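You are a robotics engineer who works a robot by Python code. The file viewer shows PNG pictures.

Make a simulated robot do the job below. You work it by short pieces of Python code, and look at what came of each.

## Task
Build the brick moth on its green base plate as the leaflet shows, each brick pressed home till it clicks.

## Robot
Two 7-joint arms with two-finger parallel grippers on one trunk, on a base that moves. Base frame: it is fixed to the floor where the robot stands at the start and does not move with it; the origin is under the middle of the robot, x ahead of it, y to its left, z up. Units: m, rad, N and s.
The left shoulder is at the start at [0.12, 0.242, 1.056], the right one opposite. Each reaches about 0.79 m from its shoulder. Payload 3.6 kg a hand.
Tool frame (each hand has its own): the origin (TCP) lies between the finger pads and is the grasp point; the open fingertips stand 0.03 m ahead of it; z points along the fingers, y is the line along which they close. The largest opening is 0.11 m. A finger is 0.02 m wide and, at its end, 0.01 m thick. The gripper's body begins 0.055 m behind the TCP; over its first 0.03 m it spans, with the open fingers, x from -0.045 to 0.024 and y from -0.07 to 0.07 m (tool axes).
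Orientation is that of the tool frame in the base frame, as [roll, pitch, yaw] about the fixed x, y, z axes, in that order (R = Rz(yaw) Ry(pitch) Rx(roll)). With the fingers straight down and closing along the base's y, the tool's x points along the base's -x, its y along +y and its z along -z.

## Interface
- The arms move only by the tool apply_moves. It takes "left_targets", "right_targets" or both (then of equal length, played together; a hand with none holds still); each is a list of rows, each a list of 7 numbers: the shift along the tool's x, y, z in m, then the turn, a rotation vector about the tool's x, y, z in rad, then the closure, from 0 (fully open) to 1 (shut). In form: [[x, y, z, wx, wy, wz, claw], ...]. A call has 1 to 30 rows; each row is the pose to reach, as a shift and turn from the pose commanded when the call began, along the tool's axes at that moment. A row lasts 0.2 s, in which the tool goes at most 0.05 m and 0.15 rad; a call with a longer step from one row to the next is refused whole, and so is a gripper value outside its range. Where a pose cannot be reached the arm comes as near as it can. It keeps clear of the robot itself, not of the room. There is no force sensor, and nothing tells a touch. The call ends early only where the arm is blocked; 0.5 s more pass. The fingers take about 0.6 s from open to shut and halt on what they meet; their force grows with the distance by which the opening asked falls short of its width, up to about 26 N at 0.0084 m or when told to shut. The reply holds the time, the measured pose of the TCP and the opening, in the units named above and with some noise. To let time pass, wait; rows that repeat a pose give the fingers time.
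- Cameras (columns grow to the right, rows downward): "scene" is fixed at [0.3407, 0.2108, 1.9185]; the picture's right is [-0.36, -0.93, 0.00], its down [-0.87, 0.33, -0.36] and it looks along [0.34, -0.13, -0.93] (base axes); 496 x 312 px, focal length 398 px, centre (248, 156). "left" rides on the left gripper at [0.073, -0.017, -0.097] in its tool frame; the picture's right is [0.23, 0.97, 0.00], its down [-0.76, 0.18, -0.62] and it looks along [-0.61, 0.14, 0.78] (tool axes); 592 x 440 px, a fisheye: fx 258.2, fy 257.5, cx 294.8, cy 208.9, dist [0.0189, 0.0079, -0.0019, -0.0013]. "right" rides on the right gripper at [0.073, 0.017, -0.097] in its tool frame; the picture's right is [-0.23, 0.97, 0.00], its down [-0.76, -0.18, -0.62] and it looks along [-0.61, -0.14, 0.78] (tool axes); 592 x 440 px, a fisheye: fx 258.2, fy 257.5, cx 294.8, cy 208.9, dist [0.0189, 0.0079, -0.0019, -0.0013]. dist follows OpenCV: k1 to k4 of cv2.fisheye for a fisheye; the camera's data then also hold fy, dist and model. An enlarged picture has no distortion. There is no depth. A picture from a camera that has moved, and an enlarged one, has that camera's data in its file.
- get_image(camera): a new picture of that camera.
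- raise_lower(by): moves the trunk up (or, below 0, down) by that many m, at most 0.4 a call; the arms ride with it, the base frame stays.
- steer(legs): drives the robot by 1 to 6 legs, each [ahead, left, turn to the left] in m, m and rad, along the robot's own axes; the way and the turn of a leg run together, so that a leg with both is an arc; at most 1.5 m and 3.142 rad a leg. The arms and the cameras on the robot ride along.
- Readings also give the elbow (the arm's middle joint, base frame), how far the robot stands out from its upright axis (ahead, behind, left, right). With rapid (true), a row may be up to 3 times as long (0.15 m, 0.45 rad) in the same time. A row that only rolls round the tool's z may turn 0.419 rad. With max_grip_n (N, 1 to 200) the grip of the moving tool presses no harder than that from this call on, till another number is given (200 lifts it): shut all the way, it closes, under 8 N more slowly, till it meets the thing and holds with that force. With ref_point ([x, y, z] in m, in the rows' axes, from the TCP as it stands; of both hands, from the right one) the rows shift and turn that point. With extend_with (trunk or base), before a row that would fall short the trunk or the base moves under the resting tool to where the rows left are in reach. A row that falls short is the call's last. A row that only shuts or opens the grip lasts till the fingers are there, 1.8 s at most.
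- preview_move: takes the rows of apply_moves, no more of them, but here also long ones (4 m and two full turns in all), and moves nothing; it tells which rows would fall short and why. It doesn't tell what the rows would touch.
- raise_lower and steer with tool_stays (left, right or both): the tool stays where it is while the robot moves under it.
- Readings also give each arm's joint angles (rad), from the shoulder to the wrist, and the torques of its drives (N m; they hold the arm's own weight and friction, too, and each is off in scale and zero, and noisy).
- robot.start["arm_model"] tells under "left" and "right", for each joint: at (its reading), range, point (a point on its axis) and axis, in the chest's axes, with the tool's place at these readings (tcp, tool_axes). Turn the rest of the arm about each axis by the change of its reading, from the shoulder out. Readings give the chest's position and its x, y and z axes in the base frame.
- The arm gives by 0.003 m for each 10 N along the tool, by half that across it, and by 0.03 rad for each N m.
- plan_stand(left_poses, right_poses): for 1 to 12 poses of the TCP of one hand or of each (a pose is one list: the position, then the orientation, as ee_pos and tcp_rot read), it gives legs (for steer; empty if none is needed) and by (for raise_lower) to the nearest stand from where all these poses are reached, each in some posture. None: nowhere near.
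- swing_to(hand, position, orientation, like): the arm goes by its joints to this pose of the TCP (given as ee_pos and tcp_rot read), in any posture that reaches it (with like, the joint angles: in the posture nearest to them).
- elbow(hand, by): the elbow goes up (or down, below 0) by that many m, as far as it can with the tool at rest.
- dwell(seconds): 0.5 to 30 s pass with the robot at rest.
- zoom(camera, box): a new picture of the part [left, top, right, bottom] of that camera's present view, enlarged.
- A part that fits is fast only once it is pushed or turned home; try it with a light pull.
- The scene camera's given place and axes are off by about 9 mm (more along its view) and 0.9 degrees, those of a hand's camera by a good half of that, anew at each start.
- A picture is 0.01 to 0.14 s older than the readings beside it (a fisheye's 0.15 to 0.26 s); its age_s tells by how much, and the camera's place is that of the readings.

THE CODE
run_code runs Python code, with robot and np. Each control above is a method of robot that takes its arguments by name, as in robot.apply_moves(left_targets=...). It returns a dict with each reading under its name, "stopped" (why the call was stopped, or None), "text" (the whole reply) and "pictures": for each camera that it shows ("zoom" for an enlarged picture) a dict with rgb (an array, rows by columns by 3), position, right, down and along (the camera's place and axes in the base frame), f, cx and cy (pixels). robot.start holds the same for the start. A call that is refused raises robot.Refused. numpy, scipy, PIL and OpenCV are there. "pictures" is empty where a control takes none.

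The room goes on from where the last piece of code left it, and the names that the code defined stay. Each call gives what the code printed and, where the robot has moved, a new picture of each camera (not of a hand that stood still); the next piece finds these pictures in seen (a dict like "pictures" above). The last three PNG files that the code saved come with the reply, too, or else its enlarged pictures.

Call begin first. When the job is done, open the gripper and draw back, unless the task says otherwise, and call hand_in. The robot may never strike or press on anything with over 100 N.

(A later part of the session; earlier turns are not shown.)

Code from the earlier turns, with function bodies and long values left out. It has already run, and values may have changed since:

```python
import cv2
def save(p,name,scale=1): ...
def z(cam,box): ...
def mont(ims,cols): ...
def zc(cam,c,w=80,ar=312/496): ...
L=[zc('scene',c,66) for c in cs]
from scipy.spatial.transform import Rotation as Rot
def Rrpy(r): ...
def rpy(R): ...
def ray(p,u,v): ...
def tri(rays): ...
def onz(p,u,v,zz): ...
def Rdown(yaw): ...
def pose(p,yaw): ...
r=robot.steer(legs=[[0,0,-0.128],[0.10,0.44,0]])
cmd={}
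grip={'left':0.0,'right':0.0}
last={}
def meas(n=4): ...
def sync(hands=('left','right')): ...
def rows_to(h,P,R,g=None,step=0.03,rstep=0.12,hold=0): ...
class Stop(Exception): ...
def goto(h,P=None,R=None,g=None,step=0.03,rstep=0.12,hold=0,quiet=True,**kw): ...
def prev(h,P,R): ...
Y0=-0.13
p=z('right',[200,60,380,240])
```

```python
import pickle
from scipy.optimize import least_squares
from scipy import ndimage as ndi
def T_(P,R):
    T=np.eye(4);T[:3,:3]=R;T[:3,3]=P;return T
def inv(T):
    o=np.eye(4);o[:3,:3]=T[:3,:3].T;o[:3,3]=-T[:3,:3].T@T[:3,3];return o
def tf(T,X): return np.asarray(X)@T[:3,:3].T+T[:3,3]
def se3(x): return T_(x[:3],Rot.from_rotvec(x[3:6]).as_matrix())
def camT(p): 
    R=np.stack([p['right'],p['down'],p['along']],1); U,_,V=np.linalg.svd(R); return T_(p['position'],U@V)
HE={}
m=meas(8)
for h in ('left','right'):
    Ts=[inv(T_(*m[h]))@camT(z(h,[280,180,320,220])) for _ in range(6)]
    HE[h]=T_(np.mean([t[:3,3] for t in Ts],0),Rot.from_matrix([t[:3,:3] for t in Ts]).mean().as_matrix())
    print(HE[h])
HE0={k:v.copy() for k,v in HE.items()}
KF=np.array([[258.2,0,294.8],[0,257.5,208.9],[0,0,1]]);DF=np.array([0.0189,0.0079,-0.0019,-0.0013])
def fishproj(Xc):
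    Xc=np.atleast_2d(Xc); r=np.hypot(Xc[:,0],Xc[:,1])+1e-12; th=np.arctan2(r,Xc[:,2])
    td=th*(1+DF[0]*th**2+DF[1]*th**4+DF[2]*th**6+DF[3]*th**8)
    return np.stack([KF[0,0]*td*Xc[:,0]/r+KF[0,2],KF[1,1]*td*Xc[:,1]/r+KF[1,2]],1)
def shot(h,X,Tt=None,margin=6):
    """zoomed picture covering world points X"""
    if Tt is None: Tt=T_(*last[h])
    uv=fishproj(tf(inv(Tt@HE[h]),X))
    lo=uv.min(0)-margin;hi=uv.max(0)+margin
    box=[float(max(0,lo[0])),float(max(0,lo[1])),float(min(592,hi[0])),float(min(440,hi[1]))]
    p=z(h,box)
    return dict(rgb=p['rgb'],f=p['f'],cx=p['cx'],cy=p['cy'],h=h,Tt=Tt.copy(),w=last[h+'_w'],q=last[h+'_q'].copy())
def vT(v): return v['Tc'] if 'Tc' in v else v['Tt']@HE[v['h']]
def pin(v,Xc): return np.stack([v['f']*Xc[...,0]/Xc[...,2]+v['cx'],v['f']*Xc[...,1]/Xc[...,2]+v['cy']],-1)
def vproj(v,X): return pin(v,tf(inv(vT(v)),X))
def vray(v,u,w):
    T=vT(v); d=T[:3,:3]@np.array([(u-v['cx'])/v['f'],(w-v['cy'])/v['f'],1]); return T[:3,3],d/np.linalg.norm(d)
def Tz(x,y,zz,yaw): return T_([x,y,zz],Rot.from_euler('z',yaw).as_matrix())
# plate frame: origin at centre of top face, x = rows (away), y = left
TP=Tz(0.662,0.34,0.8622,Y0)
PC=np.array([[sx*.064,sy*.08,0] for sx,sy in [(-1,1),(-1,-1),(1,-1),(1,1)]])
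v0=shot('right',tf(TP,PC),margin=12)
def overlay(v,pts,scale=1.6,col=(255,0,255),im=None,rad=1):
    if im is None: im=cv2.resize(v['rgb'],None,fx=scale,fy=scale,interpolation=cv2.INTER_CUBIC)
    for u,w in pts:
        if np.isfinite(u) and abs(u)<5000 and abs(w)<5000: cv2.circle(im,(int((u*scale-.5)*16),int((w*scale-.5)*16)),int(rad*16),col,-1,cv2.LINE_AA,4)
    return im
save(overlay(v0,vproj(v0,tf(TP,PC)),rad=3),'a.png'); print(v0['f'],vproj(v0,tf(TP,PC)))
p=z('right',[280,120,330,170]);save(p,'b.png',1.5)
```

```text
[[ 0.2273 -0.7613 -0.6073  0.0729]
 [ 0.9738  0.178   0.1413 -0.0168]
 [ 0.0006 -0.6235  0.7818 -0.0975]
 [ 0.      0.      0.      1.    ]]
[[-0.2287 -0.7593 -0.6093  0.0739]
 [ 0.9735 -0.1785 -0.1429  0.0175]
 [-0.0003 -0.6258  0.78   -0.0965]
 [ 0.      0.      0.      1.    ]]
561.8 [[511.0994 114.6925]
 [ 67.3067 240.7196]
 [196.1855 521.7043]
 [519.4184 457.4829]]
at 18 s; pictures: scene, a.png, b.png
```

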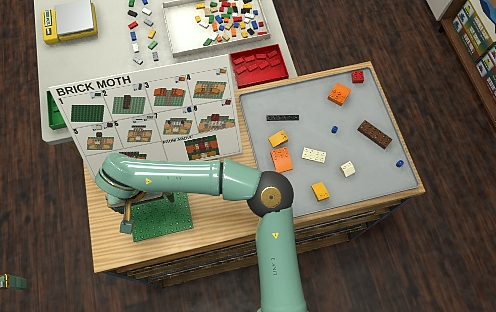

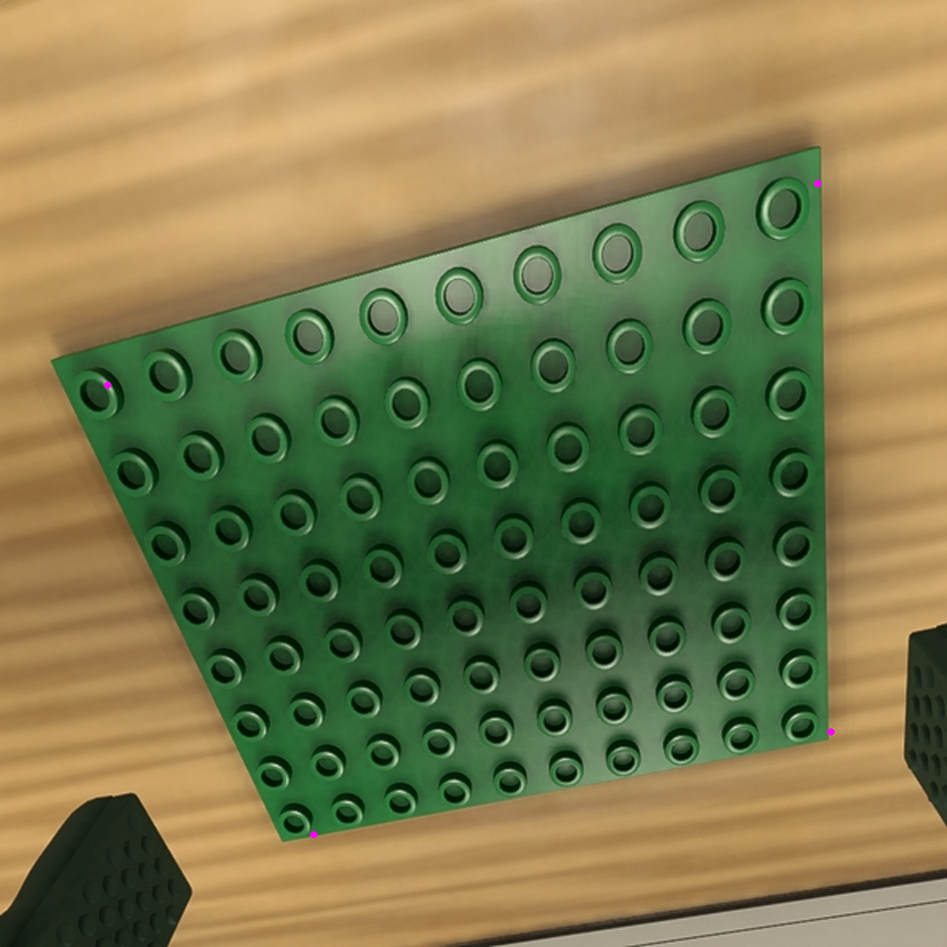

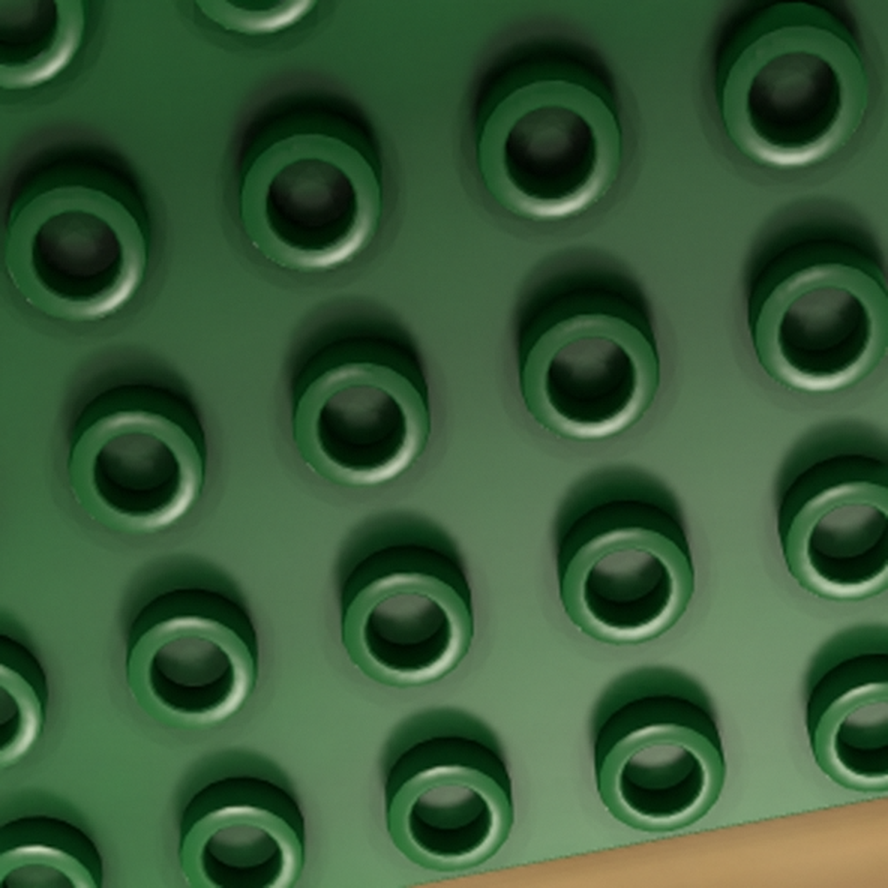

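```python
PIT=0.016; RIN=0.0029; ROUT=0.0047; SH=0.0040
def prep(v,sig=0.8):
    if 'im' not in v:
        im=np.sqrt(v['rgb'].astype(np.float32)/255+0.01)
        v['im']=ndi.gaussian_filter(im,(sig,sig,0))
    return v['im']
def samp(im,uv):
    sh=uv.shape[:-1]; c=[uv[...,1].ravel()-.5,uv[...,0].ravel()-.5]
    return np.stack([ndi.map_coordinates(im[...,k],c,order=1,mode='nearest') for k in range(im.shape[2])],-1).reshape(sh+(im.shape[2],))
def circ(c,r,n=20):
    a=np.arange(n)*2*np.pi/n+0.1
    return np.array(c)+r*np.stack([np.cos(a),np.sin(a),0*a],1),np.stack([-np.sin(a),np.cos(a),0*a],1)
def seg(a,b,ds=0.001,m=0.0007):
    a=np.array(a,float);b=np.array(b,float);L=np.linalg.norm(b-a);t=(b-a)/L
    s=np.linspace(m,L-m,max(2,int(L/ds)));return a+s[:,None]*t,np.tile(t,(len(s),1))
def cat(L): return np.concatenate([l[0] for l in L]),np.concatenate([l[1] for l in L])
def search(v,Tco,X,Tn,rng_mm,gmin=0.006):
    """Tco: object->camera. returns idx, found uv, normal, px per mm"""
    im=prep(v);Xc=tf(Tco,X);uv=pin(v,Xc);t=pin(v,tf(Tco,X+1e-4*Tn))-uv
    t/=np.linalg.norm(t,axis=1,keepdims=True)+1e-12;n=np.stack([-t[:,1],t[:,0]],1)
    k=v['f']/Xc[:,2]*1e-3; H,W=im.shape[:2]
    ok=(Xc[:,2]>0.02)&(uv[:,0]>3)&(uv[:,0]<W-3)&(uv[:,1]>3)&(uv[:,1]<H-3)
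    idx=np.where(ok)[0]; uv=uv[ok];n=n[ok];k=k[ok];t=t[ok]
    if len(idx)==0: return idx,uv,n,k,k
    rp=np.maximum(rng_mm*k,1.5); S=int(np.ceil(rp.max()*2))+2; s=np.arange(-S,S+1)*0.5
    prof=sum(samp(im,uv[:,None]+s[None,:,None]*n[:,None]+o*t[:,None]) for o in (-1,0,1))/3
    g=np.linalg.norm(prof[:,2:]-prof[:,:-2],axis=2); s=s[1:-1]
    pk=np.zeros_like(g,bool);pk[:,1:-1]=(g[:,1:-1]>=g[:,2:])&(g[:,1:-1]>g[:,:-2])
    sc=g*pk*np.exp(-0.5*(s[None]/(0.7*rp[:,None]))**2)*(np.abs(s[None])<=rp[:,None])
    j=np.clip(sc.argmax(1),1,len(s)-2);i=np.arange(len(j));good=(sc[i,j]>0)&(g[i,j]>gmin)
    a,b,c=g[i,j-1],g[i,j],g[i,j+1];d=s[j]+0.5*0.5*(a-c)/(a-2*b+c-1e-12)
    return idx[good],(uv+d[:,None]*n)[good],n[good],k[good],b[good]
def plate_model(rin=None,sh=None,edge=True,studs=True,hx=0.0639,hy=0.0799):
    L=[]
    if studs: L+=[circ([(r-3.5)*PIT,(4.5-c)*PIT,sh or SH],rin or RIN,16) for r in range(8) for c in range(10)]
    if edge:
        Q=np.array([[sx*hx,sy*hy,0] for sx,sy in [(-1,1),(-1,-1),(1,-1),(1,1)]]); L+=[seg(Q[i],Q[(i+1)%4]) for i in range(4)]
    return cat(L)
def pnp(v,X,uv,T0):
    f=lambda x:(pin(v,tf(T0@se3(x),X))-uv).ravel()
    return T0@se3(least_squares(f,np.zeros(6),x_scale=[1e-3]*3+[1e-2]*3).x)
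Tco=pnp(v0,PC,np.array([[820,147],[51,360],[282,841],[829,739]])/1.6,inv(vT(v0))@TP)
print(vT(v0)@Tco)
# fit with free dims
par=np.array([RIN,SH,0.0639,0.0799])
for rng in (1.0,0.8,0.6,0.5,0.4):
    X,Tn=plate_model(par[0],par[1],hx=par[2],hy=par[3]);idx,uv,n,k,g=search(v0,Tco,X,Tn,rng)
    def f(x):
        pp=par+x[6:]
        Xn=X.copy(); ns=80*16
        cen=np.repeat(X[:ns].reshape(80,16,3).mean(1),16,0)
        Xn[:ns]=cen+(X[:ns]-cen)*pp[0]/par[0];Xn[:ns,2]=pp[1]
        Xn[ns:,0]*=pp[2]/par[2];Xn[ns:,1]*=pp[3]/par[3]
        return ((pin(v0,tf(Tco@se3(x[:6]),Xn[idx]))-uv)*n).sum(1)/k
    s=least_squares(f,np.zeros(10),loss='cauchy',f_scale=0.08,x_scale=1e-3)
    Tco=Tco@se3(s.x[:6]);par=par+s.x[6:];print(rng,len(idx),np.median(np.abs(s.fun)),par*1e3)
print(vT(v0)@Tco)
X,Tn=plate_model(par[0],par[1],hx=par[2],hy=par[3])
save(overlay(v0,pin(v0,tf(Tco,X)),2,rad=0.8),'a.png')
```

```text
[[ 0.9903  0.1391  0.0079  0.6546]
 [-0.139   0.9903 -0.0058  0.3372]
 [-0.0087  0.0047  1.      0.8764]
 [ 0.      0.      0.      1.    ]]
1.0 1850 0.04387694787705115 [ 2.9941  3.8575 63.5493 79.6555]
0.8 1852 0.03773988801674262 [ 2.9966  3.8647 63.5468 79.6477]
0.6 1839 0.03750106908000001 [ 2.9968  3.8638 63.5449 79.6485]
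0.5 1837 0.037677223877910594 [ 2.9971  3.8623 63.5447 79.6472]
0.4 1837 0.037623262416508284 [ 2.9971  3.8625 63.5446 79.6475]
[[ 0.9904  0.1383  0.0075  0.6543]
 [-0.1382  0.9904 -0.0073  0.3374]
 [-0.0084  0.0062  0.9999  0.8778]
 [ 0.      0.      0.      1.    ]]
at 18 s; pictures: a.png
```

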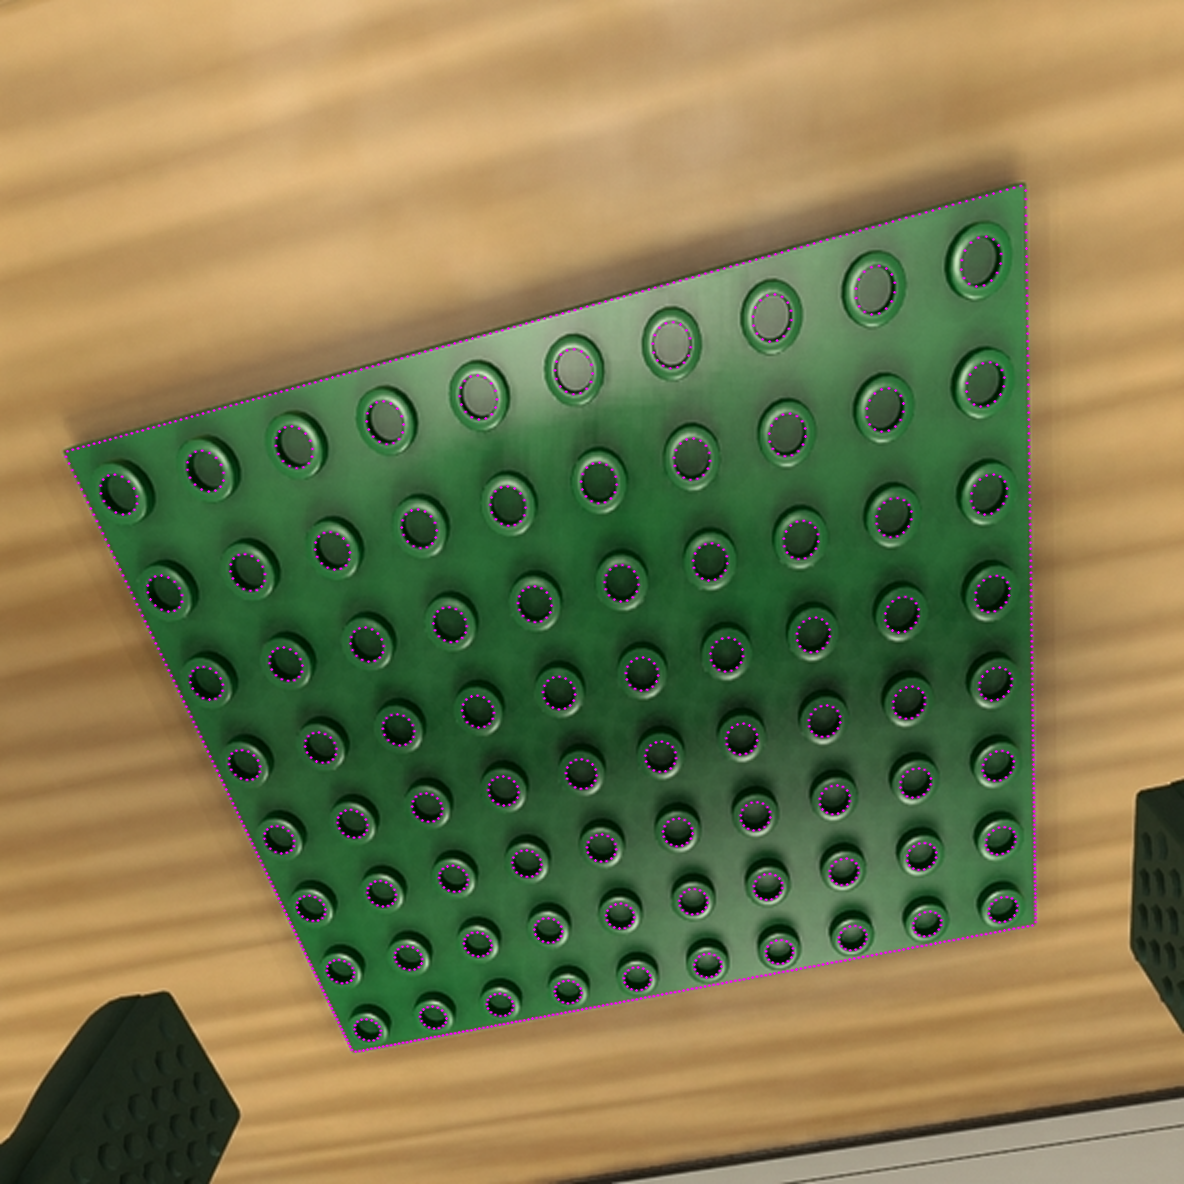

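```python
RIN=0.003; SH=0.0042
TP=vT(v0)@Tco
def fit6(v,Tco,X,Tn,rngs=(2.5,1.5,1.0,0.6,0.4)):
    for rng in rngs:
        idx,uv,n,k,g=search(v,Tco,X,Tn,rng)
        f=lambda x:((pin(v,tf(Tco@se3(x),X[idx]))-uv)*n).sum(1)/k
        s=least_squares(f,np.zeros(6),loss='cauchy',f_scale=max(0.08,rng/5),x_scale=[1e-3]*3+[1e-2]*3)
        Tco=Tco@se3(s.x)
    return Tco,np.median(np.abs(s.fun)),np.mean(np.abs(s.fun)<0.15)*len(idx)/len(X)
cal=[v0]; v0['Tco']=Tco
def calview(P,R):
    goto('right',P,R); meas(5)
    v=shot('right',tf(TP,PC),margin=8); cal.append(v); return v
c=TP[:3,3].copy()
def Rt(yaw,ax=0,ay=0): return Rdown(Y0+yaw)@Rot.from_rotvec([ax,ay,0]).as_matrix()
def offs(yaw,dx,dy,zz): 
    a=Y0+yaw; return [c[0]+dx*np.cos(a)-dy*np.sin(a),c[1]+dx*np.sin(a)+dy*np.cos(a),zz]
for yaw,dx,dy,zz,ax,ay in [(0,0,0,0.95,0,0),(0,0.02,0.03,1.04,0,0),(0,0,-0.02,0.98,0.25,0),(0,0,0.02,0.98,-0.25,0),(0,0,0,0.98,0,0.25),(0,0,0,0.98,0,-0.25),(-0.8,0,0,0.98,0,0),(-np.pi/2,0,0,0.95,0,0),(-np.pi/2,0.02,0,1.02,0,0)]:
    try: calview(offs(yaw,dx,dy,zz),Rt(yaw,ax,ay))
    except Stop: sync(('right',))
print(len(cal))
save(mont([v['rgb'] for v in cal[1:]],3),'a.png',0.7)
```

```text
10
at 53 s; pictures: scene, right, a.png
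```

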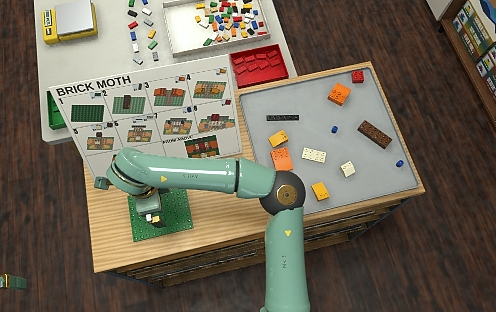

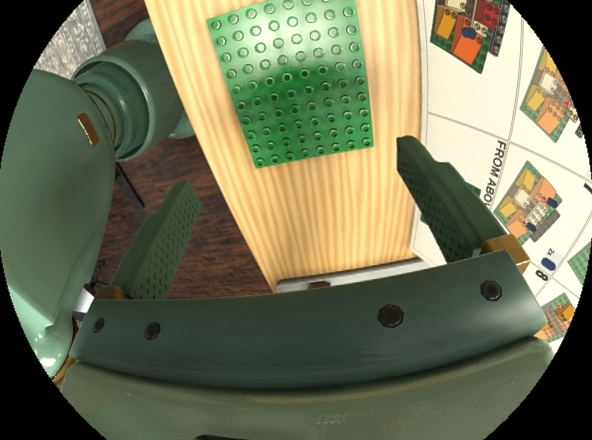

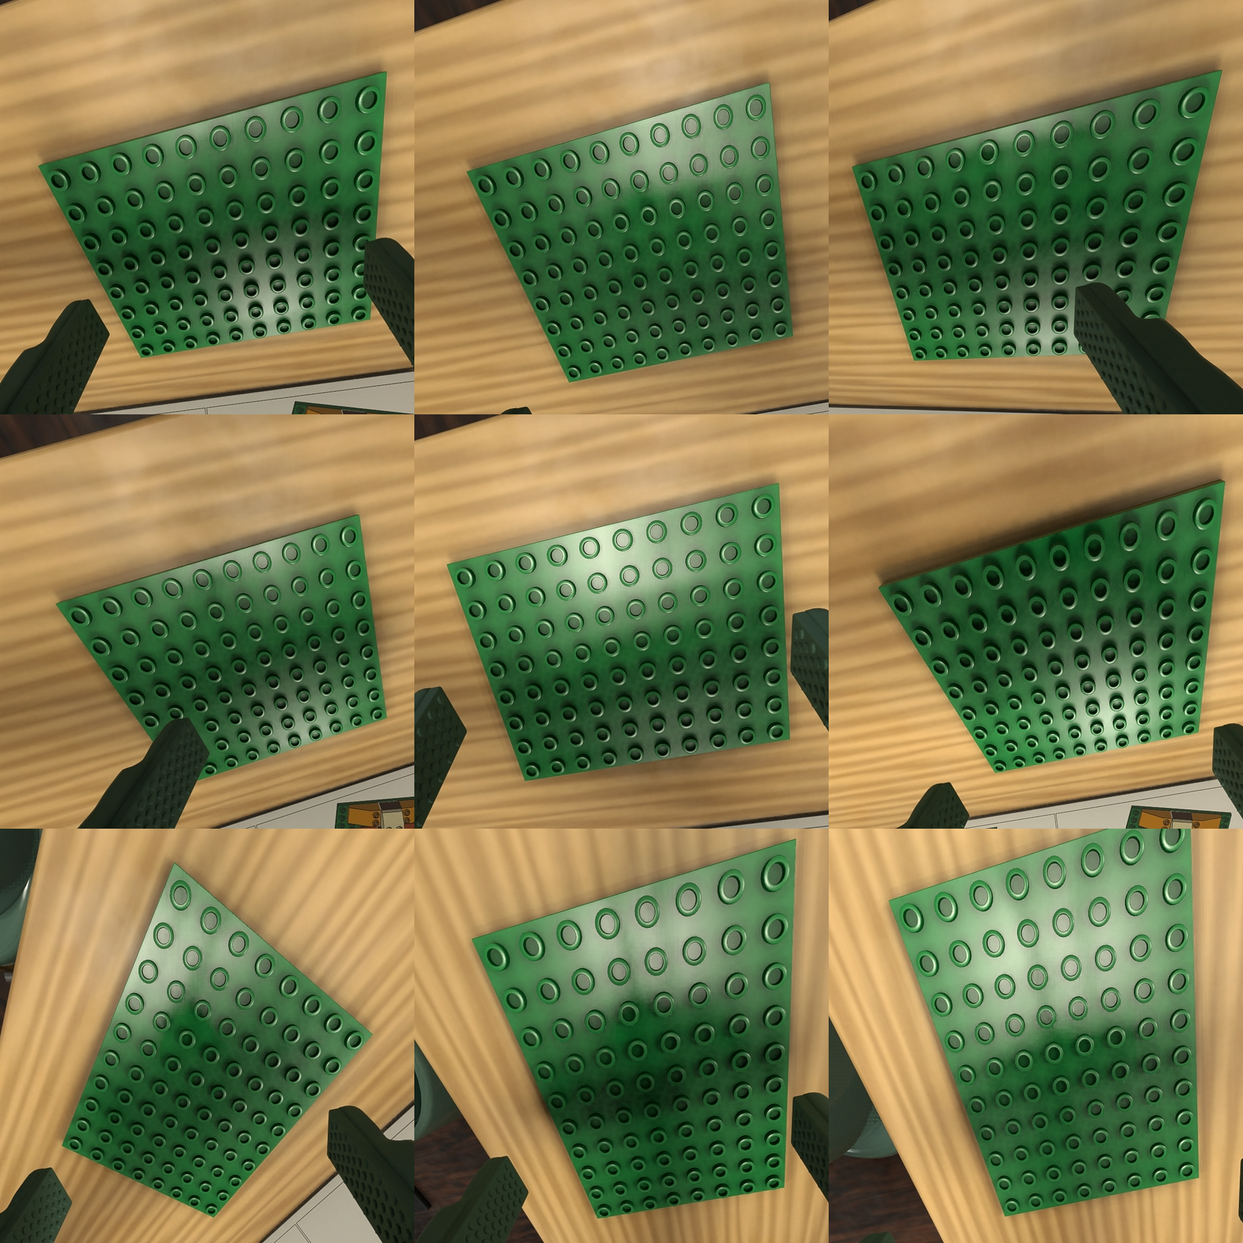

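```python
for yaw,dx,dy,zz,ax,ay in [(-2.4,0,0,1.02,0,0),(-np.pi,0.01,0,1.02,0,0),(-4,0,0,1.0,0,0),(-1.5*np.pi,0.0,0,0.96,0,0),(-1.5*np.pi,0.02,0.02,1.02,0,0)]:
    try:
        # go in half-steps so that the rotation keeps its direction
        calview(offs(yaw,dx,dy,zz),Rt(yaw,ax,ay))
    except Stop: sync(('right',))
Xe,Te=plate_model(studs=False); Xs,Ts=plate_model(edge=False)
def coarse(v,Two,X,Tn,R=0.006,st=0.0007):
    """grid search of xy shift by gradient score"""
    im=prep(v); gx=ndi.gaussian_filter(im,(1,1,0),order=(0,1,0)); gy=ndi.gaussian_filter(im,(1,1,0),order=(1,0,0))
    G=np.concatenate([gx,gy],2); Tco=inv(vT(v))@Two
    uv=pin(v,tf(Tco,X));t=pin(v,tf(Tco,X+1e-4*Tn))-uv;t/=np.linalg.norm(t,axis=1,keepdims=True);n=np.stack([-t[:,1],t[:,0]],1)
    best=(-1,None);H,W=im.shape[:2]
    for dx in np.arange(-R,R+1e-9,st):
        for dy in np.arange(-R,R+1e-9,st):
            uv=pin(v,tf(Tco,X+[dx,dy,0]));g=G[np.clip(uv[:,1].astype(int),0,H-1),np.clip(uv[:,0].astype(int),0,W-1)]
            s=np.sqrt(np.linalg.norm(g[:,:3]*n[:,:1]+g[:,3:]*n[:,1:],axis=1)).sum()
            if s>best[0]: best=(s,dx,dy)
    return Two@Tz(best[1],best[2],0,0)
Xa,Ta=plate_model()
for v in cal:
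    T=inv(vT(v))@TP
    T,_,_=fit6(v,T,Xe,Te,(10,6,3,1.5))
    T2=inv(vT(v))@coarse(v,vT(v)@T,Xs,Ts,0.003,0.0005)
    T,e,fr=fit6(v,T2,Xs,Ts,(1.0,0.7,0.5,0.4)); v['Tco']=T
    W=vT(v)@T; print(round(e,3),round(fr,2),W[:3,3],rpy(W[:3,:3]))
```

```text
0.053 0.86 [0.6543 0.3374 0.8774] [ 0.0057  0.0081 -0.1388]
0.07 0.78 [0.653  0.3372 0.8772] [ 0.0047  0.0078 -0.139 ]
0.046 0.91 [0.6536 0.3378 0.8776] [ 0.0073  0.0083 -0.1386]
0.065 0.79 [0.6544 0.3394 0.8779] [ 0.0052  0.0028 -0.1414]
0.065 0.76 [0.6526 0.3349 0.8762] [ 0.0053  0.0084 -0.1402]
0.063 0.86 [0.6569 0.3374 0.8785] [ 0.0052  0.0042 -0.1415]
0.08 0.73 [0.6515 0.3384 0.8748] [ 0.0062  0.0055 -0.1386]
0.071 0.8 [0.6577 0.3433 0.8771] [ 0.0082 -0.0015 -0.1399]
0.291 0.21 [0.6596 0.3305 0.8713] [ 0.094   0.0263 -0.1649]
0.304 0.15 [0.6602 0.3372 0.8557] [-0.0525 -0.0136 -0.1297]
0.319 0.2 [0.6535 0.343  0.8829] [ 0.1279  0.0063 -0.1475]
0.207 0.31 [0.6533 0.335  0.8764] [-0.0063 -0.0084 -0.1422]
0.296 0.2 [0.6512 0.3291 0.8866] [-0.1409  0.0052 -0.1386]
0.286 0.2 [0.6615 0.3412 0.8712] [-0.1123  0.0184 -0.131 ]
0.331 0.16 [0.663  0.3329 0.8591] [ 0.0466  0.0175 -0.1376]
at 74 s; pictures: scene, right, 167_zoom.png, 174_zoom.png, 181_zoom.png
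```

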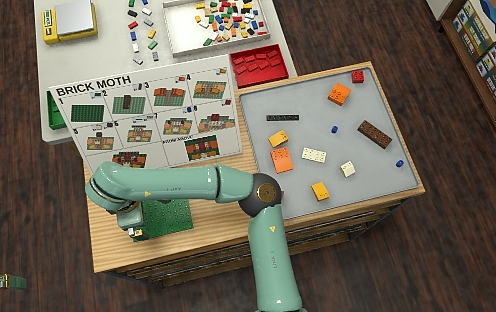

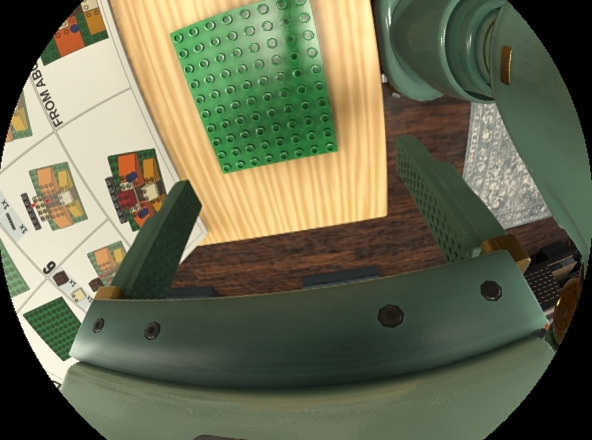

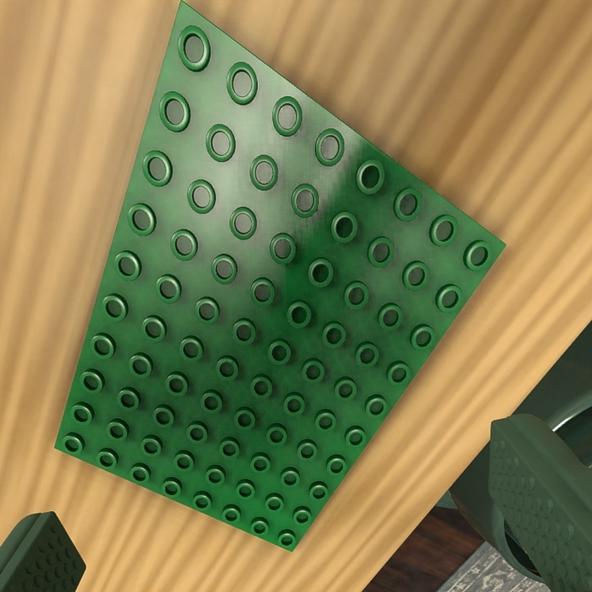

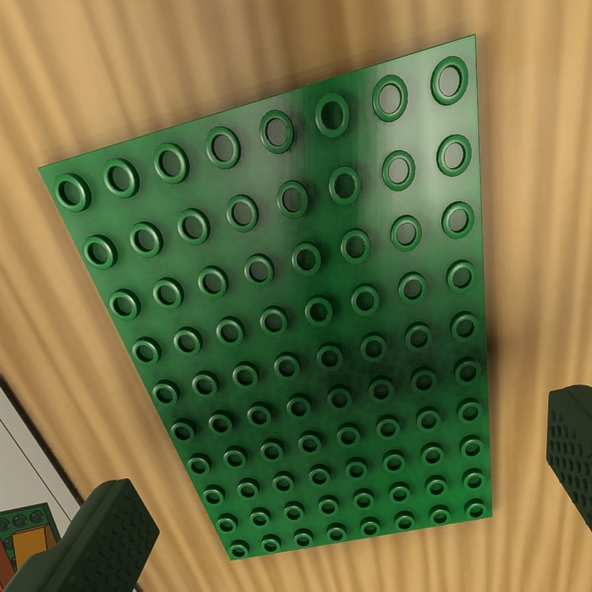

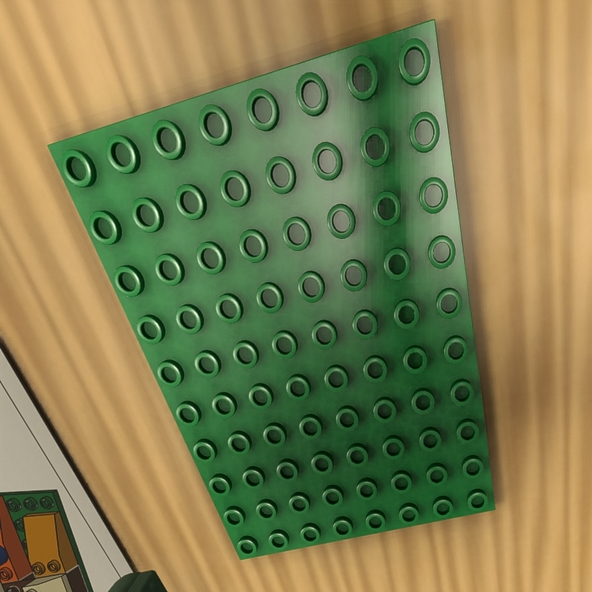

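```python
def solveHE(views,h,TP0,free_scale=True):
    Q=np.array([[sx*.05,sy*.06,SH] for sx in(-1,1) for sy in(-1,1)])
    def f(x):
        H=HE[h]@se3(x[:6]);P=TP0@se3(x[6:12]);s=1+x[12] if free_scale else 1
        return np.concatenate([(tf(v['Tt']@H,s*tf(v['Tco'],Q))-tf(P,s*Q)).ravel()*1e3 for v in views]+[x[12:]*1e-3])
    s=least_squares(f,np.zeros(13),x_scale=1e-3)
    res=s.fun[:-1].reshape(len(views),4,3)
    return HE[h]@se3(s.x[:6]),TP0@se3(s.x[6:12]),s.x[12],res
H,P,s,res=solveHE(cal[:8],'right',TP,False);print(H,P,s,res.std())
HE['right']=H;TP=P
for v in cal:
    T2=inv(vT(v))@coarse(v,TP,Xa,Ta,0.005,0.0005)
    T,e,fr=fit6(v,T2,Xs,Ts,(1.0,0.7,0.5,0.4)); v['Tco']=T
    W=vT(v)@T; print(round(e,3),round(fr,2),W[:3,3],rpy(W[:3,:3]))
for fs in (False,True):
    H,P,s,res=solveHE(cal,'right',TP,fs);print(H,P,rpy(P[:3,:3]),s,res.std());print(res.mean(1))
```

```text
[[-0.2203 -0.7606 -0.6107  0.0652]
 [ 0.9754 -0.1668 -0.1441  0.0184]
 [ 0.0077 -0.6275  0.7786 -0.086 ]
 [ 0.      0.      0.      1.    ]] [[ 0.9914  0.131   0.0061  0.6626]
 [-0.131   0.9914  0.0012  0.3361]
 [-0.0059 -0.002   1.      0.867 ]
 [ 0.      0.      0.      1.    ]] 0.0 0.4104943671240464
0.053 0.86 [0.6631 0.3359 0.8671] [-0.0026  0.0078 -0.1303]
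0.07 0.78 [0.6617 0.3362 0.8668] [-0.0036  0.0075 -0.1305]
0.046 0.91 [0.6626 0.3358 0.8675] [-0.001  0.008 -0.13 ]
0.065 0.79 [0.6625 0.3355 0.8676] [-0.0031  0.0047 -0.1331]
0.065 0.76 [0.6622 0.336  0.8665] [-0.0029  0.006  -0.132 ]
0.063 0.86 [0.663  0.3367 0.8664] [-0.0008  0.0039 -0.1312]
0.08 0.73 [0.6625 0.3366 0.867 ] [-0.0039  0.0052 -0.1325]
0.071 0.79 [0.6629 0.3361 0.8668] [ 0.0022  0.0042 -0.1313]
0.076 0.79 [0.6614 0.3356 0.8676] [ 0.0024  0.0033 -0.1328]
0.063 0.81 [0.6631 0.3345 0.8669] [ 0.0045  0.0039 -0.1332]
0.051 0.87 [0.6612 0.3358 0.8665] [ 0.0085 -0.002  -0.1331]
0.051 0.88 [0.6619 0.3353 0.8662] [ 0.0044 -0.0047 -0.1326]
0.061 0.85 [0.6622 0.3362 0.8669] [-0.0021 -0.0054 -0.1321]
0.063 0.84 [0.6614 0.3369 0.8672] [-0.0061 -0.0022 -0.1322]
0.051 0.83 [0.6625 0.3363 0.8682] [-0.0064 -0.0008 -0.1321]
[[-0.2187 -0.7588 -0.6135  0.0665]
 [ 0.9758 -0.1669 -0.1414  0.0177]
 [ 0.0049 -0.6296  0.7769 -0.0858]
 [ 0.      0.      0.      1.    ]] [[ 0.9915  0.1299  0.0014  0.6621]
 [-0.1299  0.9915 -0.0001  0.3359]
 [-0.0014 -0.0001  1.      0.867 ]
 [ 0.      0.      0.      1.    ]] [-0.0001  0.0014 -0.1303] 0.0 0.5163419608159673
[[ 0.5783 -0.1477  0.1364]
 [-1.0079  0.0574 -0.1373]
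 [ 0.1944 -0.2063  0.4115]
 [-0.24   -0.5411  0.7573]
 [-0.4369 -0.0752 -0.5909]
 [ 0.3555  0.675  -0.3584]
 [-0.0977  0.4436 -0.2081]
 [ 0.3271  0.5029 -0.1748]
 [-0.872   0.3022  0.5984]
 [ 0.9064 -1.0466 -0.1893]
 [-0.5975  0.2295 -0.4692]
 [ 0.2842 -0.5503 -0.8971]
 [ 0.4818 -0.0054 -0.1193]
 [-0.4532  0.3342  0.165 ]
 [ 0.5774  0.0277  1.0759]]
[[-0.2187 -0.7588 -0.6135  0.0665]
 [ 0.9758 -0.1669 -0.1414  0.0177]
 [ 0.0049 -0.6296  0.7769 -0.0858]
 [ 0.      0.      0.      1.    ]] [[ 0.9915  0.1299  0.0014  0.6621]
 [-0.1299  0.9915 -0.0001  0.3359]
 [-0.0014 -0.0001  1.      0.867 ]
 [ 0.      0.      0.      1.    ]] [-0.0001  0.0014 -0.1303] 0.00022373997767408628 0.5163275446085542
[[ 0.5779 -0.1484  0.1347]
 [-1.0069  0.0587 -0.1279]
 [ 0.1895 -0.2113  0.4006]
 [-0.2388 -0.5375  0.76  ]
 [-0.4361 -0.0768 -0.588 ]
 [ 0.3546  0.6763 -0.3561]
 [-0.0949  0.4443 -0.2049]
 [ 0.3281  0.5028 -0.1721]
 [-0.8722  0.301   0.6076]
 [ 0.9071 -1.043  -0.1954]
 [-0.5985  0.2287 -0.4755]
 [ 0.2845 -0.5508 -0.9035]
 [ 0.4799 -0.0044 -0.1211]
 [-0.4543  0.3363  0.1721]
 [ 0.5801  0.0243  1.0695]]
at 74 s; pictures: none, as the robot has not moved
```

```python
HE['right']=H; TP=P
def goyaw(h,P,yaw,step=0.03,g=None):
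    """go with explicit yaw tracking (right hand, pointing down)"""
    global curyaw
    p0=cmd[h][0].copy(); P=p0 if P is None else np.array(P,float)
    n=int(np.ceil(abs(yaw-curyaw)/2.5+1e-9)); y0=curyaw
    for i in range(n):
        r=goto(h,p0+(P-p0)*(i+1)/n,Rdown(y0+(yaw-y0)*(i+1)/n),step=step,rstep=0.14,g=g)
        curyaw=y0+(yaw-y0)*(i+1)/n
    return r
curyaw=Y0-1.5*np.pi
def gset(h,w,**kw):
    g=float(np.clip(1-w/0.11,0,1)); return goto(h,g=g,**kw)
goyaw('right',[0.66,0.40,1.02],Y0-1.5*np.pi)
gset('right',0.032); m=meas(); print(m['right_w'])
Tt=T_(*m['right'])
box=tf(Tt,np.array([[x,y,zz] for x in(-.012,.012) for y in (-.035,.035) for zz in (-.03,.04)]))
vl=shot('left',box); vr=shot('right',box)
def fingerpts(w,z1=0.03):
    L=[]
    for s in (-1,1):
        y=s*w/2;y2=s*(w/2+0.01)
        for yy in (y,y2):
            L+=[seg([-.01,yy,z1],[.01,yy,z1]),seg([.01,yy,z1],[.01,yy,0]),seg([-.01,yy,z1],[-.01,yy,0])]
        L+=[seg([.01,y,z1],[.01,y2,z1])]
    return cat(L)[0]
save(np.hstack([cv2.resize(vr['rgb'],None,fx=1.5,fy=1.5),overlay(vr,vproj(vr,tf(Tt,fingerpts(m['right_w']))),1.5)]),'a.png')
save(vl,'b.png',1.5)
```

```text
0.0319
at 78 s; pictures: scene, right, a.png, b.png
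```

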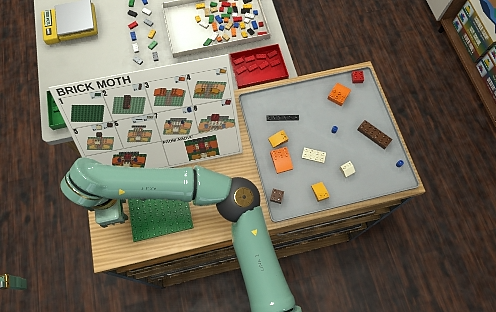

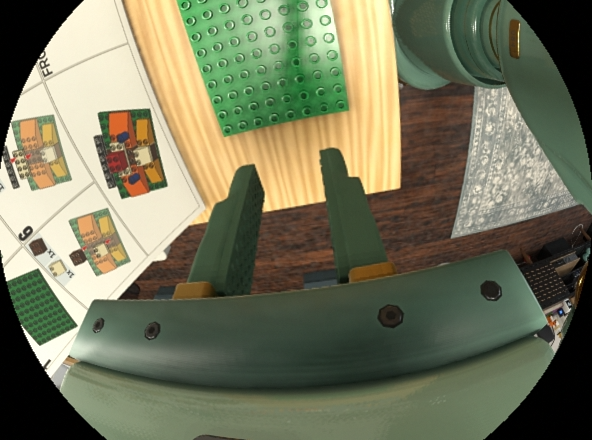

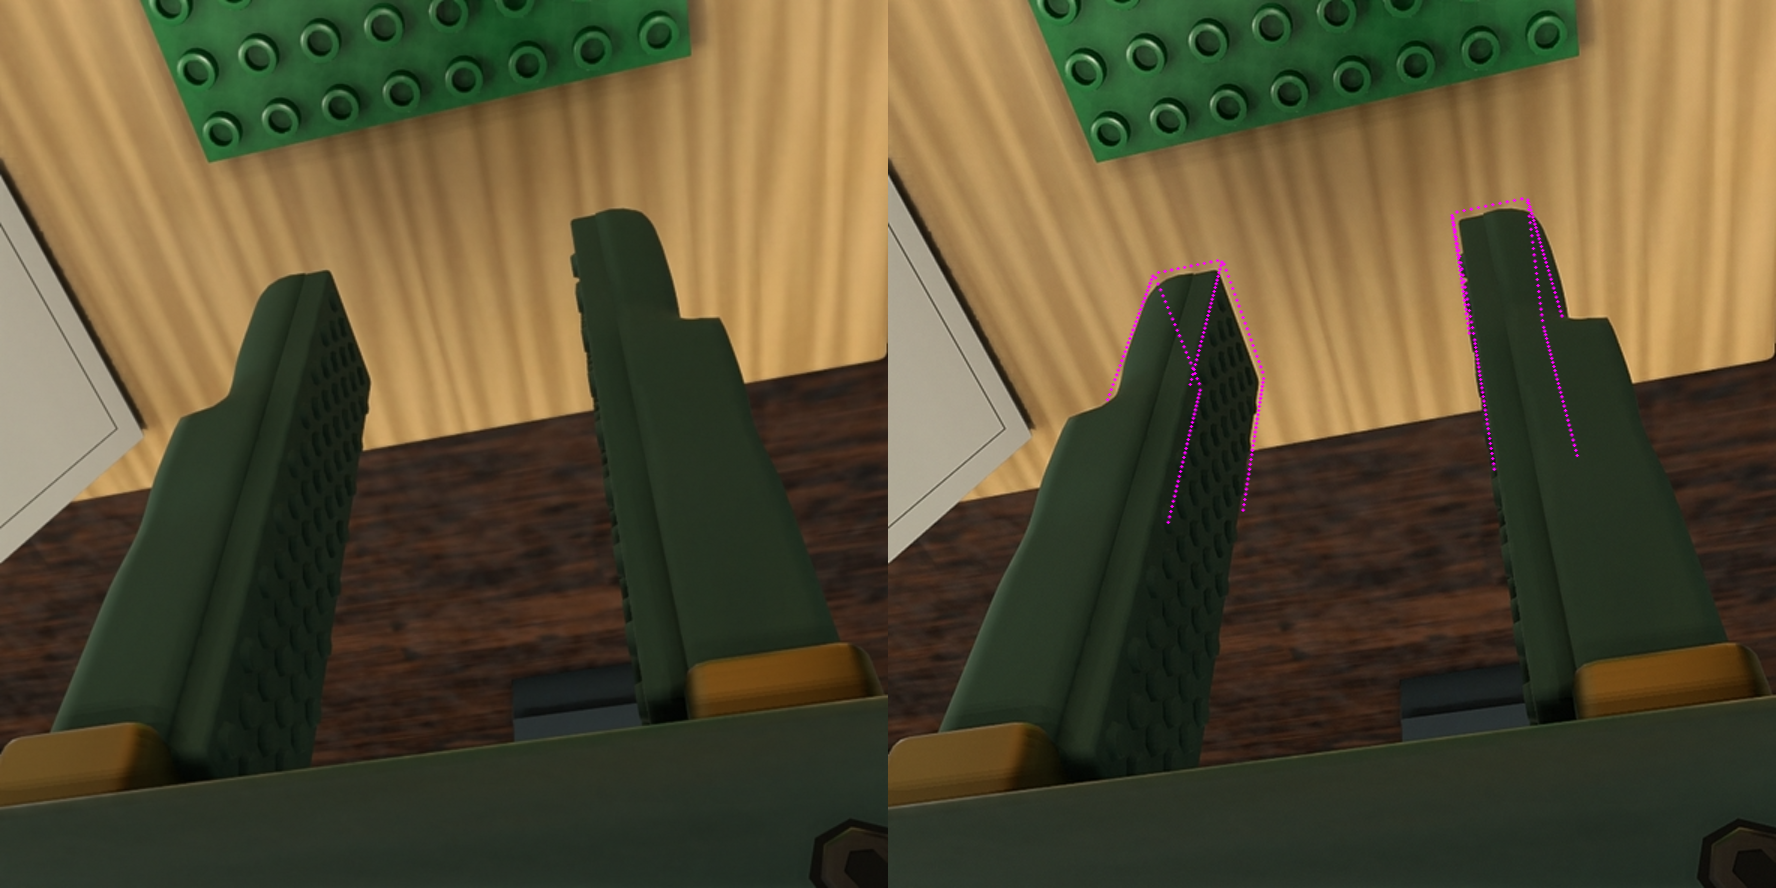

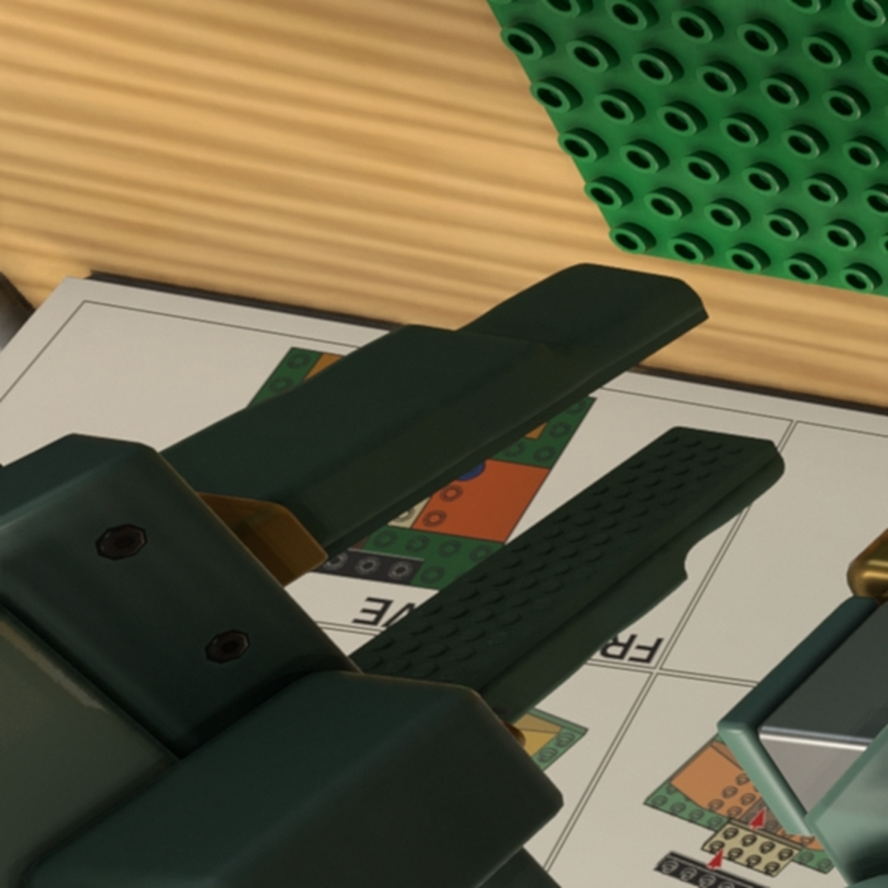

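```python
for u,w in [(571,220),(640,213),(679,318),(719,318),(838,640)]:
    o,d=vray(vr,u/1.5,w/1.5);Ti=inv(Tt);o=tf(Ti,o);d=Ti[:3,:3]@d;print((o+d*(0.01-o[0])/d[0])*1e3)
gset('right',0.11)
goyaw('right',[0.64,0.28,1.03],Y0)
def drive(legs):
    global curyaw
    b0=last['base'][2]
    r=robot.steer(legs=legs)
    if r['stopped']: print('STOP',r['text'])
    robot.dwell(seconds=2.0); m=sync()
    a=np.arctan2(-cmd['right'][1][1,0],-cmd['right'][1][0,0]); curyaw=a+2*np.pi*np.round((curyaw+m['base'][2]-b0-a)/(2*np.pi))
    print('base',m['base'],'right',m['right'][0],'yaw',curyaw); return m
def goto_station(x,y,hd):
    b=last['base']; d=np.array([x-b[0],y-b[1]]); c,s=np.cos(b[2]),np.sin(b[2])
    legs=[[float(c*d[0]+s*d[1]),float(-s*d[0]+c*d[1]),0]]
    if abs(hd-b[2])>0.01: legs.append([0,0,float(hd-b[2])])
    return drive(legs)
ST_PL=last['base'].copy(); print(ST_PL)
drive([[0,-0.46,0]])
```

```text
[10.     16.7433 27.613 ]
[10.     25.5123 25.7098]
[10.     26.3941  0.142 ]
[10.     30.3412 -1.2326]
[ 10.      30.4607 -43.59  ]
[ 0.1568  0.4263 -0.129 ]
base [ 0.0955 -0.0338 -0.133 ] right [ 0.5785 -0.178   1.033 ] yaw -0.1365926535897934
at 93 s; pictures: scene, right, left
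```

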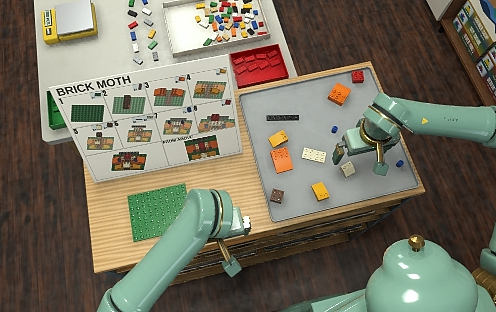

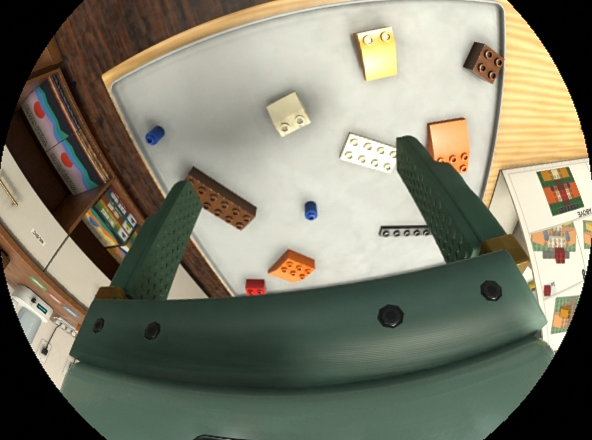

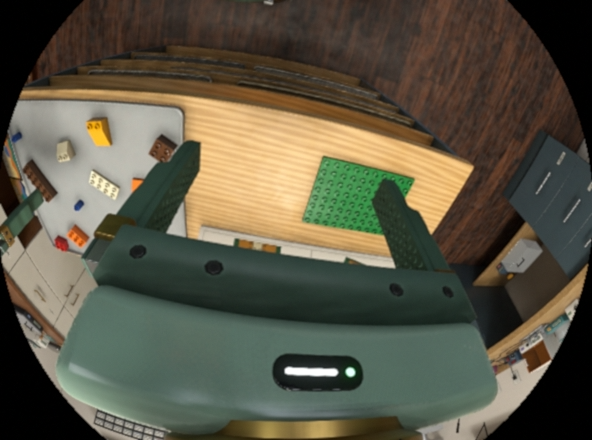

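```python
from scipy.spatial import ConvexHull
BH=0.0192; PH=0.0064; GAP=0.0002
def hull(V):
    E=ConvexHull(V).equations; _,i=np.unique(np.round(E,5),axis=0,return_index=True); return E[i]
def boxV(lo,hi): return np.array([[x,y,zz] for x in(lo[0],hi[0]) for y in(lo[1],hi[1]) for zz in(lo[2],hi[2])])
def cylV(c,r,z0,z1,n=12): return np.array([[c[0]+r*np.cos(a),c[1]+r*np.sin(a),zz] for a in np.arange(n)*2*np.pi/n for zz in(z0,z1)])
def mkpart(nx,ny,h,studs=None,slope=None,rnd=False,lip=0.0034):
    hx=nx*PIT/2-GAP;hy=ny*PIT/2-GAP
    if studs is None: studs=[((i-(nx-1)/2)*PIT,(j-(ny-1)/2)*PIT) for i in range(nx) for j in range(ny)]
    if rnd: V=cylV((0,0),hx,0,h,24)
    elif slope is None: V=boxV((-hx,-hy,0),(hx,hy,h))
    elif slope[0]=='y': V=np.array([[x,y,zz] for x in(-hx,hx) for y,zz in[(-hy,0),(hy,0),(hy,lip),(slope[1],h),(-hy,h)]])
    else: V=np.array([[x,y,zz] for y in(-hy,hy) for x,zz in[(hx,0),(-hx,0),(-hx,lip),(slope[1],h),(hx,h)]])
    E=hull(V); on=np.abs(V@E[:,:3].T+E[:,3])<1e-6
    if rnd: ed=[circ((0,0,h),hx,40),circ((0,0,0),hx,40)]+[seg(V[i],V[i+1]) for i in []]
    else: ed=[seg(V[i],V[j]) for i in range(len(V)) for j in range(i) if (on[i]&on[j]).sum()>=2]
    st=cat([circ((x,y,h+SH),RIN,24) for x,y in studs])
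    return dict(V=V,h=h,studs=np.array(studs),edges=cat(ed),rims=st,solids=[E]+[hull(cylV(s,ROUT,h,h+SH-0.0003)) for s in studs],hx=hx,hy=hy,rnd=rnd)
def mkall():
    return dict(brown6=mkpart(6,2,BH),brown2=mkpart(2,2,BH),red=mkpart(2,2,BH),cream=mkpart(2,4,PH),black=mkpart(1,6,PH),
     orange=mkpart(3,4,BH,[(x,y) for x in(-.016,0,.016) for y in(-.024,-.008)],('y',0.0),lip=LIP['orange']),
     yellow=mkpart(2,3,BH,[(-.008,-.016),(.008,-.016)],('y',-0.008),lip=LIP['yellow']),
     cslope=mkpart(2,2,BH,[(.008,-.008),(.008,.008)],('x',0.0),lip=LIP['cslope']),blue=mkpart(1,1,BH,rnd=True))
LIP=dict(orange=0.008,yellow=0.008,cslope=0.004)
MOD=mkall()
KIND=dict(brown6='brown6',brown2='brown2',red='red',cream='cream',black='black',or1='orange',or2='orange',y1='yellow',y2='yellow',cslope='cslope',blue1='blue',blue2='blue')
ZT=0.863
def sp(t,u,w,h):
    u=u/1.4-496*(t%2);w=w/1.4-312*((t%4)//2); return onz(L[t],u,w,ZT+h+SH-0.005)[:2]+[0.004,-0.008]
def rig2(A,B):
    A=np.array(A)*1e-3;B=np.array(B);a=A-A.mean(0);b=B-B.mean(0)
    th=np.arctan2((a[:,0]*b[:,1]-a[:,1]*b[:,0]).sum(),(a*b).sum());Rm=np.array([[np.cos(th),-np.sin(th)],[np.sin(th),np.cos(th)]])
    t=B.mean(0)-Rm@A.mean(0);return Tz(t[0],t[1],ZT,th)
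W={}
W['black']=rig2([(0,40),(0,-40)],[sp(0,202,137,PH),sp(0,488,131,PH)])
W['y1']=rig2([(8,-16),(-8,-16)],[sp(0,338,300,BH),sp(0,366,347,BH)])
W['or2']=rig2([(-16,-24),(16,-24),(-16,-8),(16,-8)],[sp(1,1060,129,BH),sp(1,946,160,BH),sp(1,1079,183,BH),sp(1,964,214,BH)])
W['cream']=rig2([(8,24),(8,-24),(-8,24),(-8,-24)],[sp(2,*q,PH) for q in[(203,552),(380,593),(192,606),(369,648)]])
W['or1']=rig2([(-16,-8),(16,-8),(-16,-24),(16,-24)],[sp(3,*q,BH) for q in[(930,640),(1032,693),(904,682),(1006,736)]])
W['red']=rig2([(8,8),(8,-8),(-8,8),(-8,-8)],[sp(3,*q,BH) for q in[(1152,456),(1207,453),(1159,501),(1215,499)]])
W['brown6']=rig2([(40,-8),(-40,-8),(40,8),(-40,8)],[sp(4,*q,BH) for q in[(249,88),(495,263),(216,129),(462,304)]])
W['cslope']=rig2([(8,8),(8,-8)],[sp(5,1142,61,BH),sp(5,1193,33,BH)])
W['y2']=rig2([(-8,-16),(8,-16)],[sp(5,889,368,BH),sp(5,946,349,BH)])
W['brown2']=rig2([(8,8),(8,-8),(-8,8),(-8,-8)],[sp(6,*q,BH) for q in[(295,669),(355,685),(280,728),(340,745)]])
W['blue2']=Tz(*sp(7,1107,677,BH),ZT,0); W['blue1']=Tz(*(onz(seen['scene'],335,128,ZT+BH)[:2]+[0.004,-0.008]),ZT,0)
def yawof(T): return np.arctan2(T[1,0],T[0,0])
for n,T in W.items(): print(n,T[:3,3],round(yawof(T),3))
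def tsol(T,E): # half-spaces to other frame
    n=E[:,:3]@T[:3,:3].T; return np.c_[n,E[:,3]-n@T[:3,3]]
def occluded(C,X,solids,eps=0.00015):
    occ=np.zeros(len(X),bool);D=C-X
    for E in solids:
        a=X@E[:,:3].T+E[:,3]+eps;b=D@E[:,:3].T
        t=-a/np.where(np.abs(b)<1e-12,1e-12,b)
        t0=np.where(b<0,t,0).max(1).clip(0);t1=np.where(b>=0,t,1).min(1).clip(None,1)
        occ|=t0<t1
    return occ
def handsolids(w,m=0.001):
    S=[hull(boxV((-.045,-.075,-.10),(.026,.075,-.053)))]
    for s in(-1,1):
        S+=[hull(boxV((-.010-m,s*(w/2-m*0.5),-.06),(.010+m,s*(w/2+.0105+m),.030+m))),hull(boxV((-.010-m,s*w/2,-.06),(.010+m,s*(w/2+.017+m),.011)))]
    return S
def vispts(v,mod,Two,extra=(),which=('edges','rims')):
    X,Tn=cat([mod[k] for k in which]);Ti=inv(Two);C=tf(Ti,vT(v)[:3,3])
    S=list(mod['solids'])+[tsol(Ti,E) for E in extra]
    if v['h']!='scene': S+=[tsol(Ti@v['Tt'],E) for E in handsolids(v['w'])]
    ok=~occluded(C,X,S);return X[ok],Tn[ok]
def pbox(n,T=None,m=0.008):
    T=W[n] if T is None else T; V=MOD[KIND[n]]['V']; return tf(T,boxV(V.min(0)-[m,m,0],V.max(0)+[m,m,0.005]))
yb=yawof(W['brown6'])
goyaw('right',W['brown6'][:3,3]+[0,0,0.11],yb if yb<0.3 else yb-np.pi); print(last['r']['right_joint angles'])
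meas(); v=shot('right',pbox('brown6',m=0.02))
save(overlay(v,vproj(v,tf(W['brown6'],vispts(v,MOD['brown6'],W['brown6'])[0]))),'a.png')
```

```text
black [ 0.8051 -0.0821  0.863 ] -0.341
y1 [ 0.744  -0.0424  0.863 ] 0.109
or2 [ 0.6806 -0.0265  0.863 ] 1.488
cream [ 0.6633 -0.1192  0.863 ] -0.614
or1 [ 0.8177 -0.2726  0.863 ] -2.495
red [ 0.8487 -0.3481  0.863 ] -0.317
brown6 [ 0.6583 -0.3074  0.863 ] 0.497
cslope [ 0.5894 -0.1879  0.863 ] 0.142
y2 [ 0.5595 -0.0901  0.863 ] -1.61
brown2 [0.5887 0.0258 0.863 ] -0.635
blue2 [ 0.5532 -0.3322  0.863 ] 0.0
blue1 [ 0.7131 -0.2049  0.863 ] 0.0
[2.192, 0.607, -1.73, 1.464, -1.963, 1.991, -0.44]
at 100 s; pictures: scene, right, a.png
```

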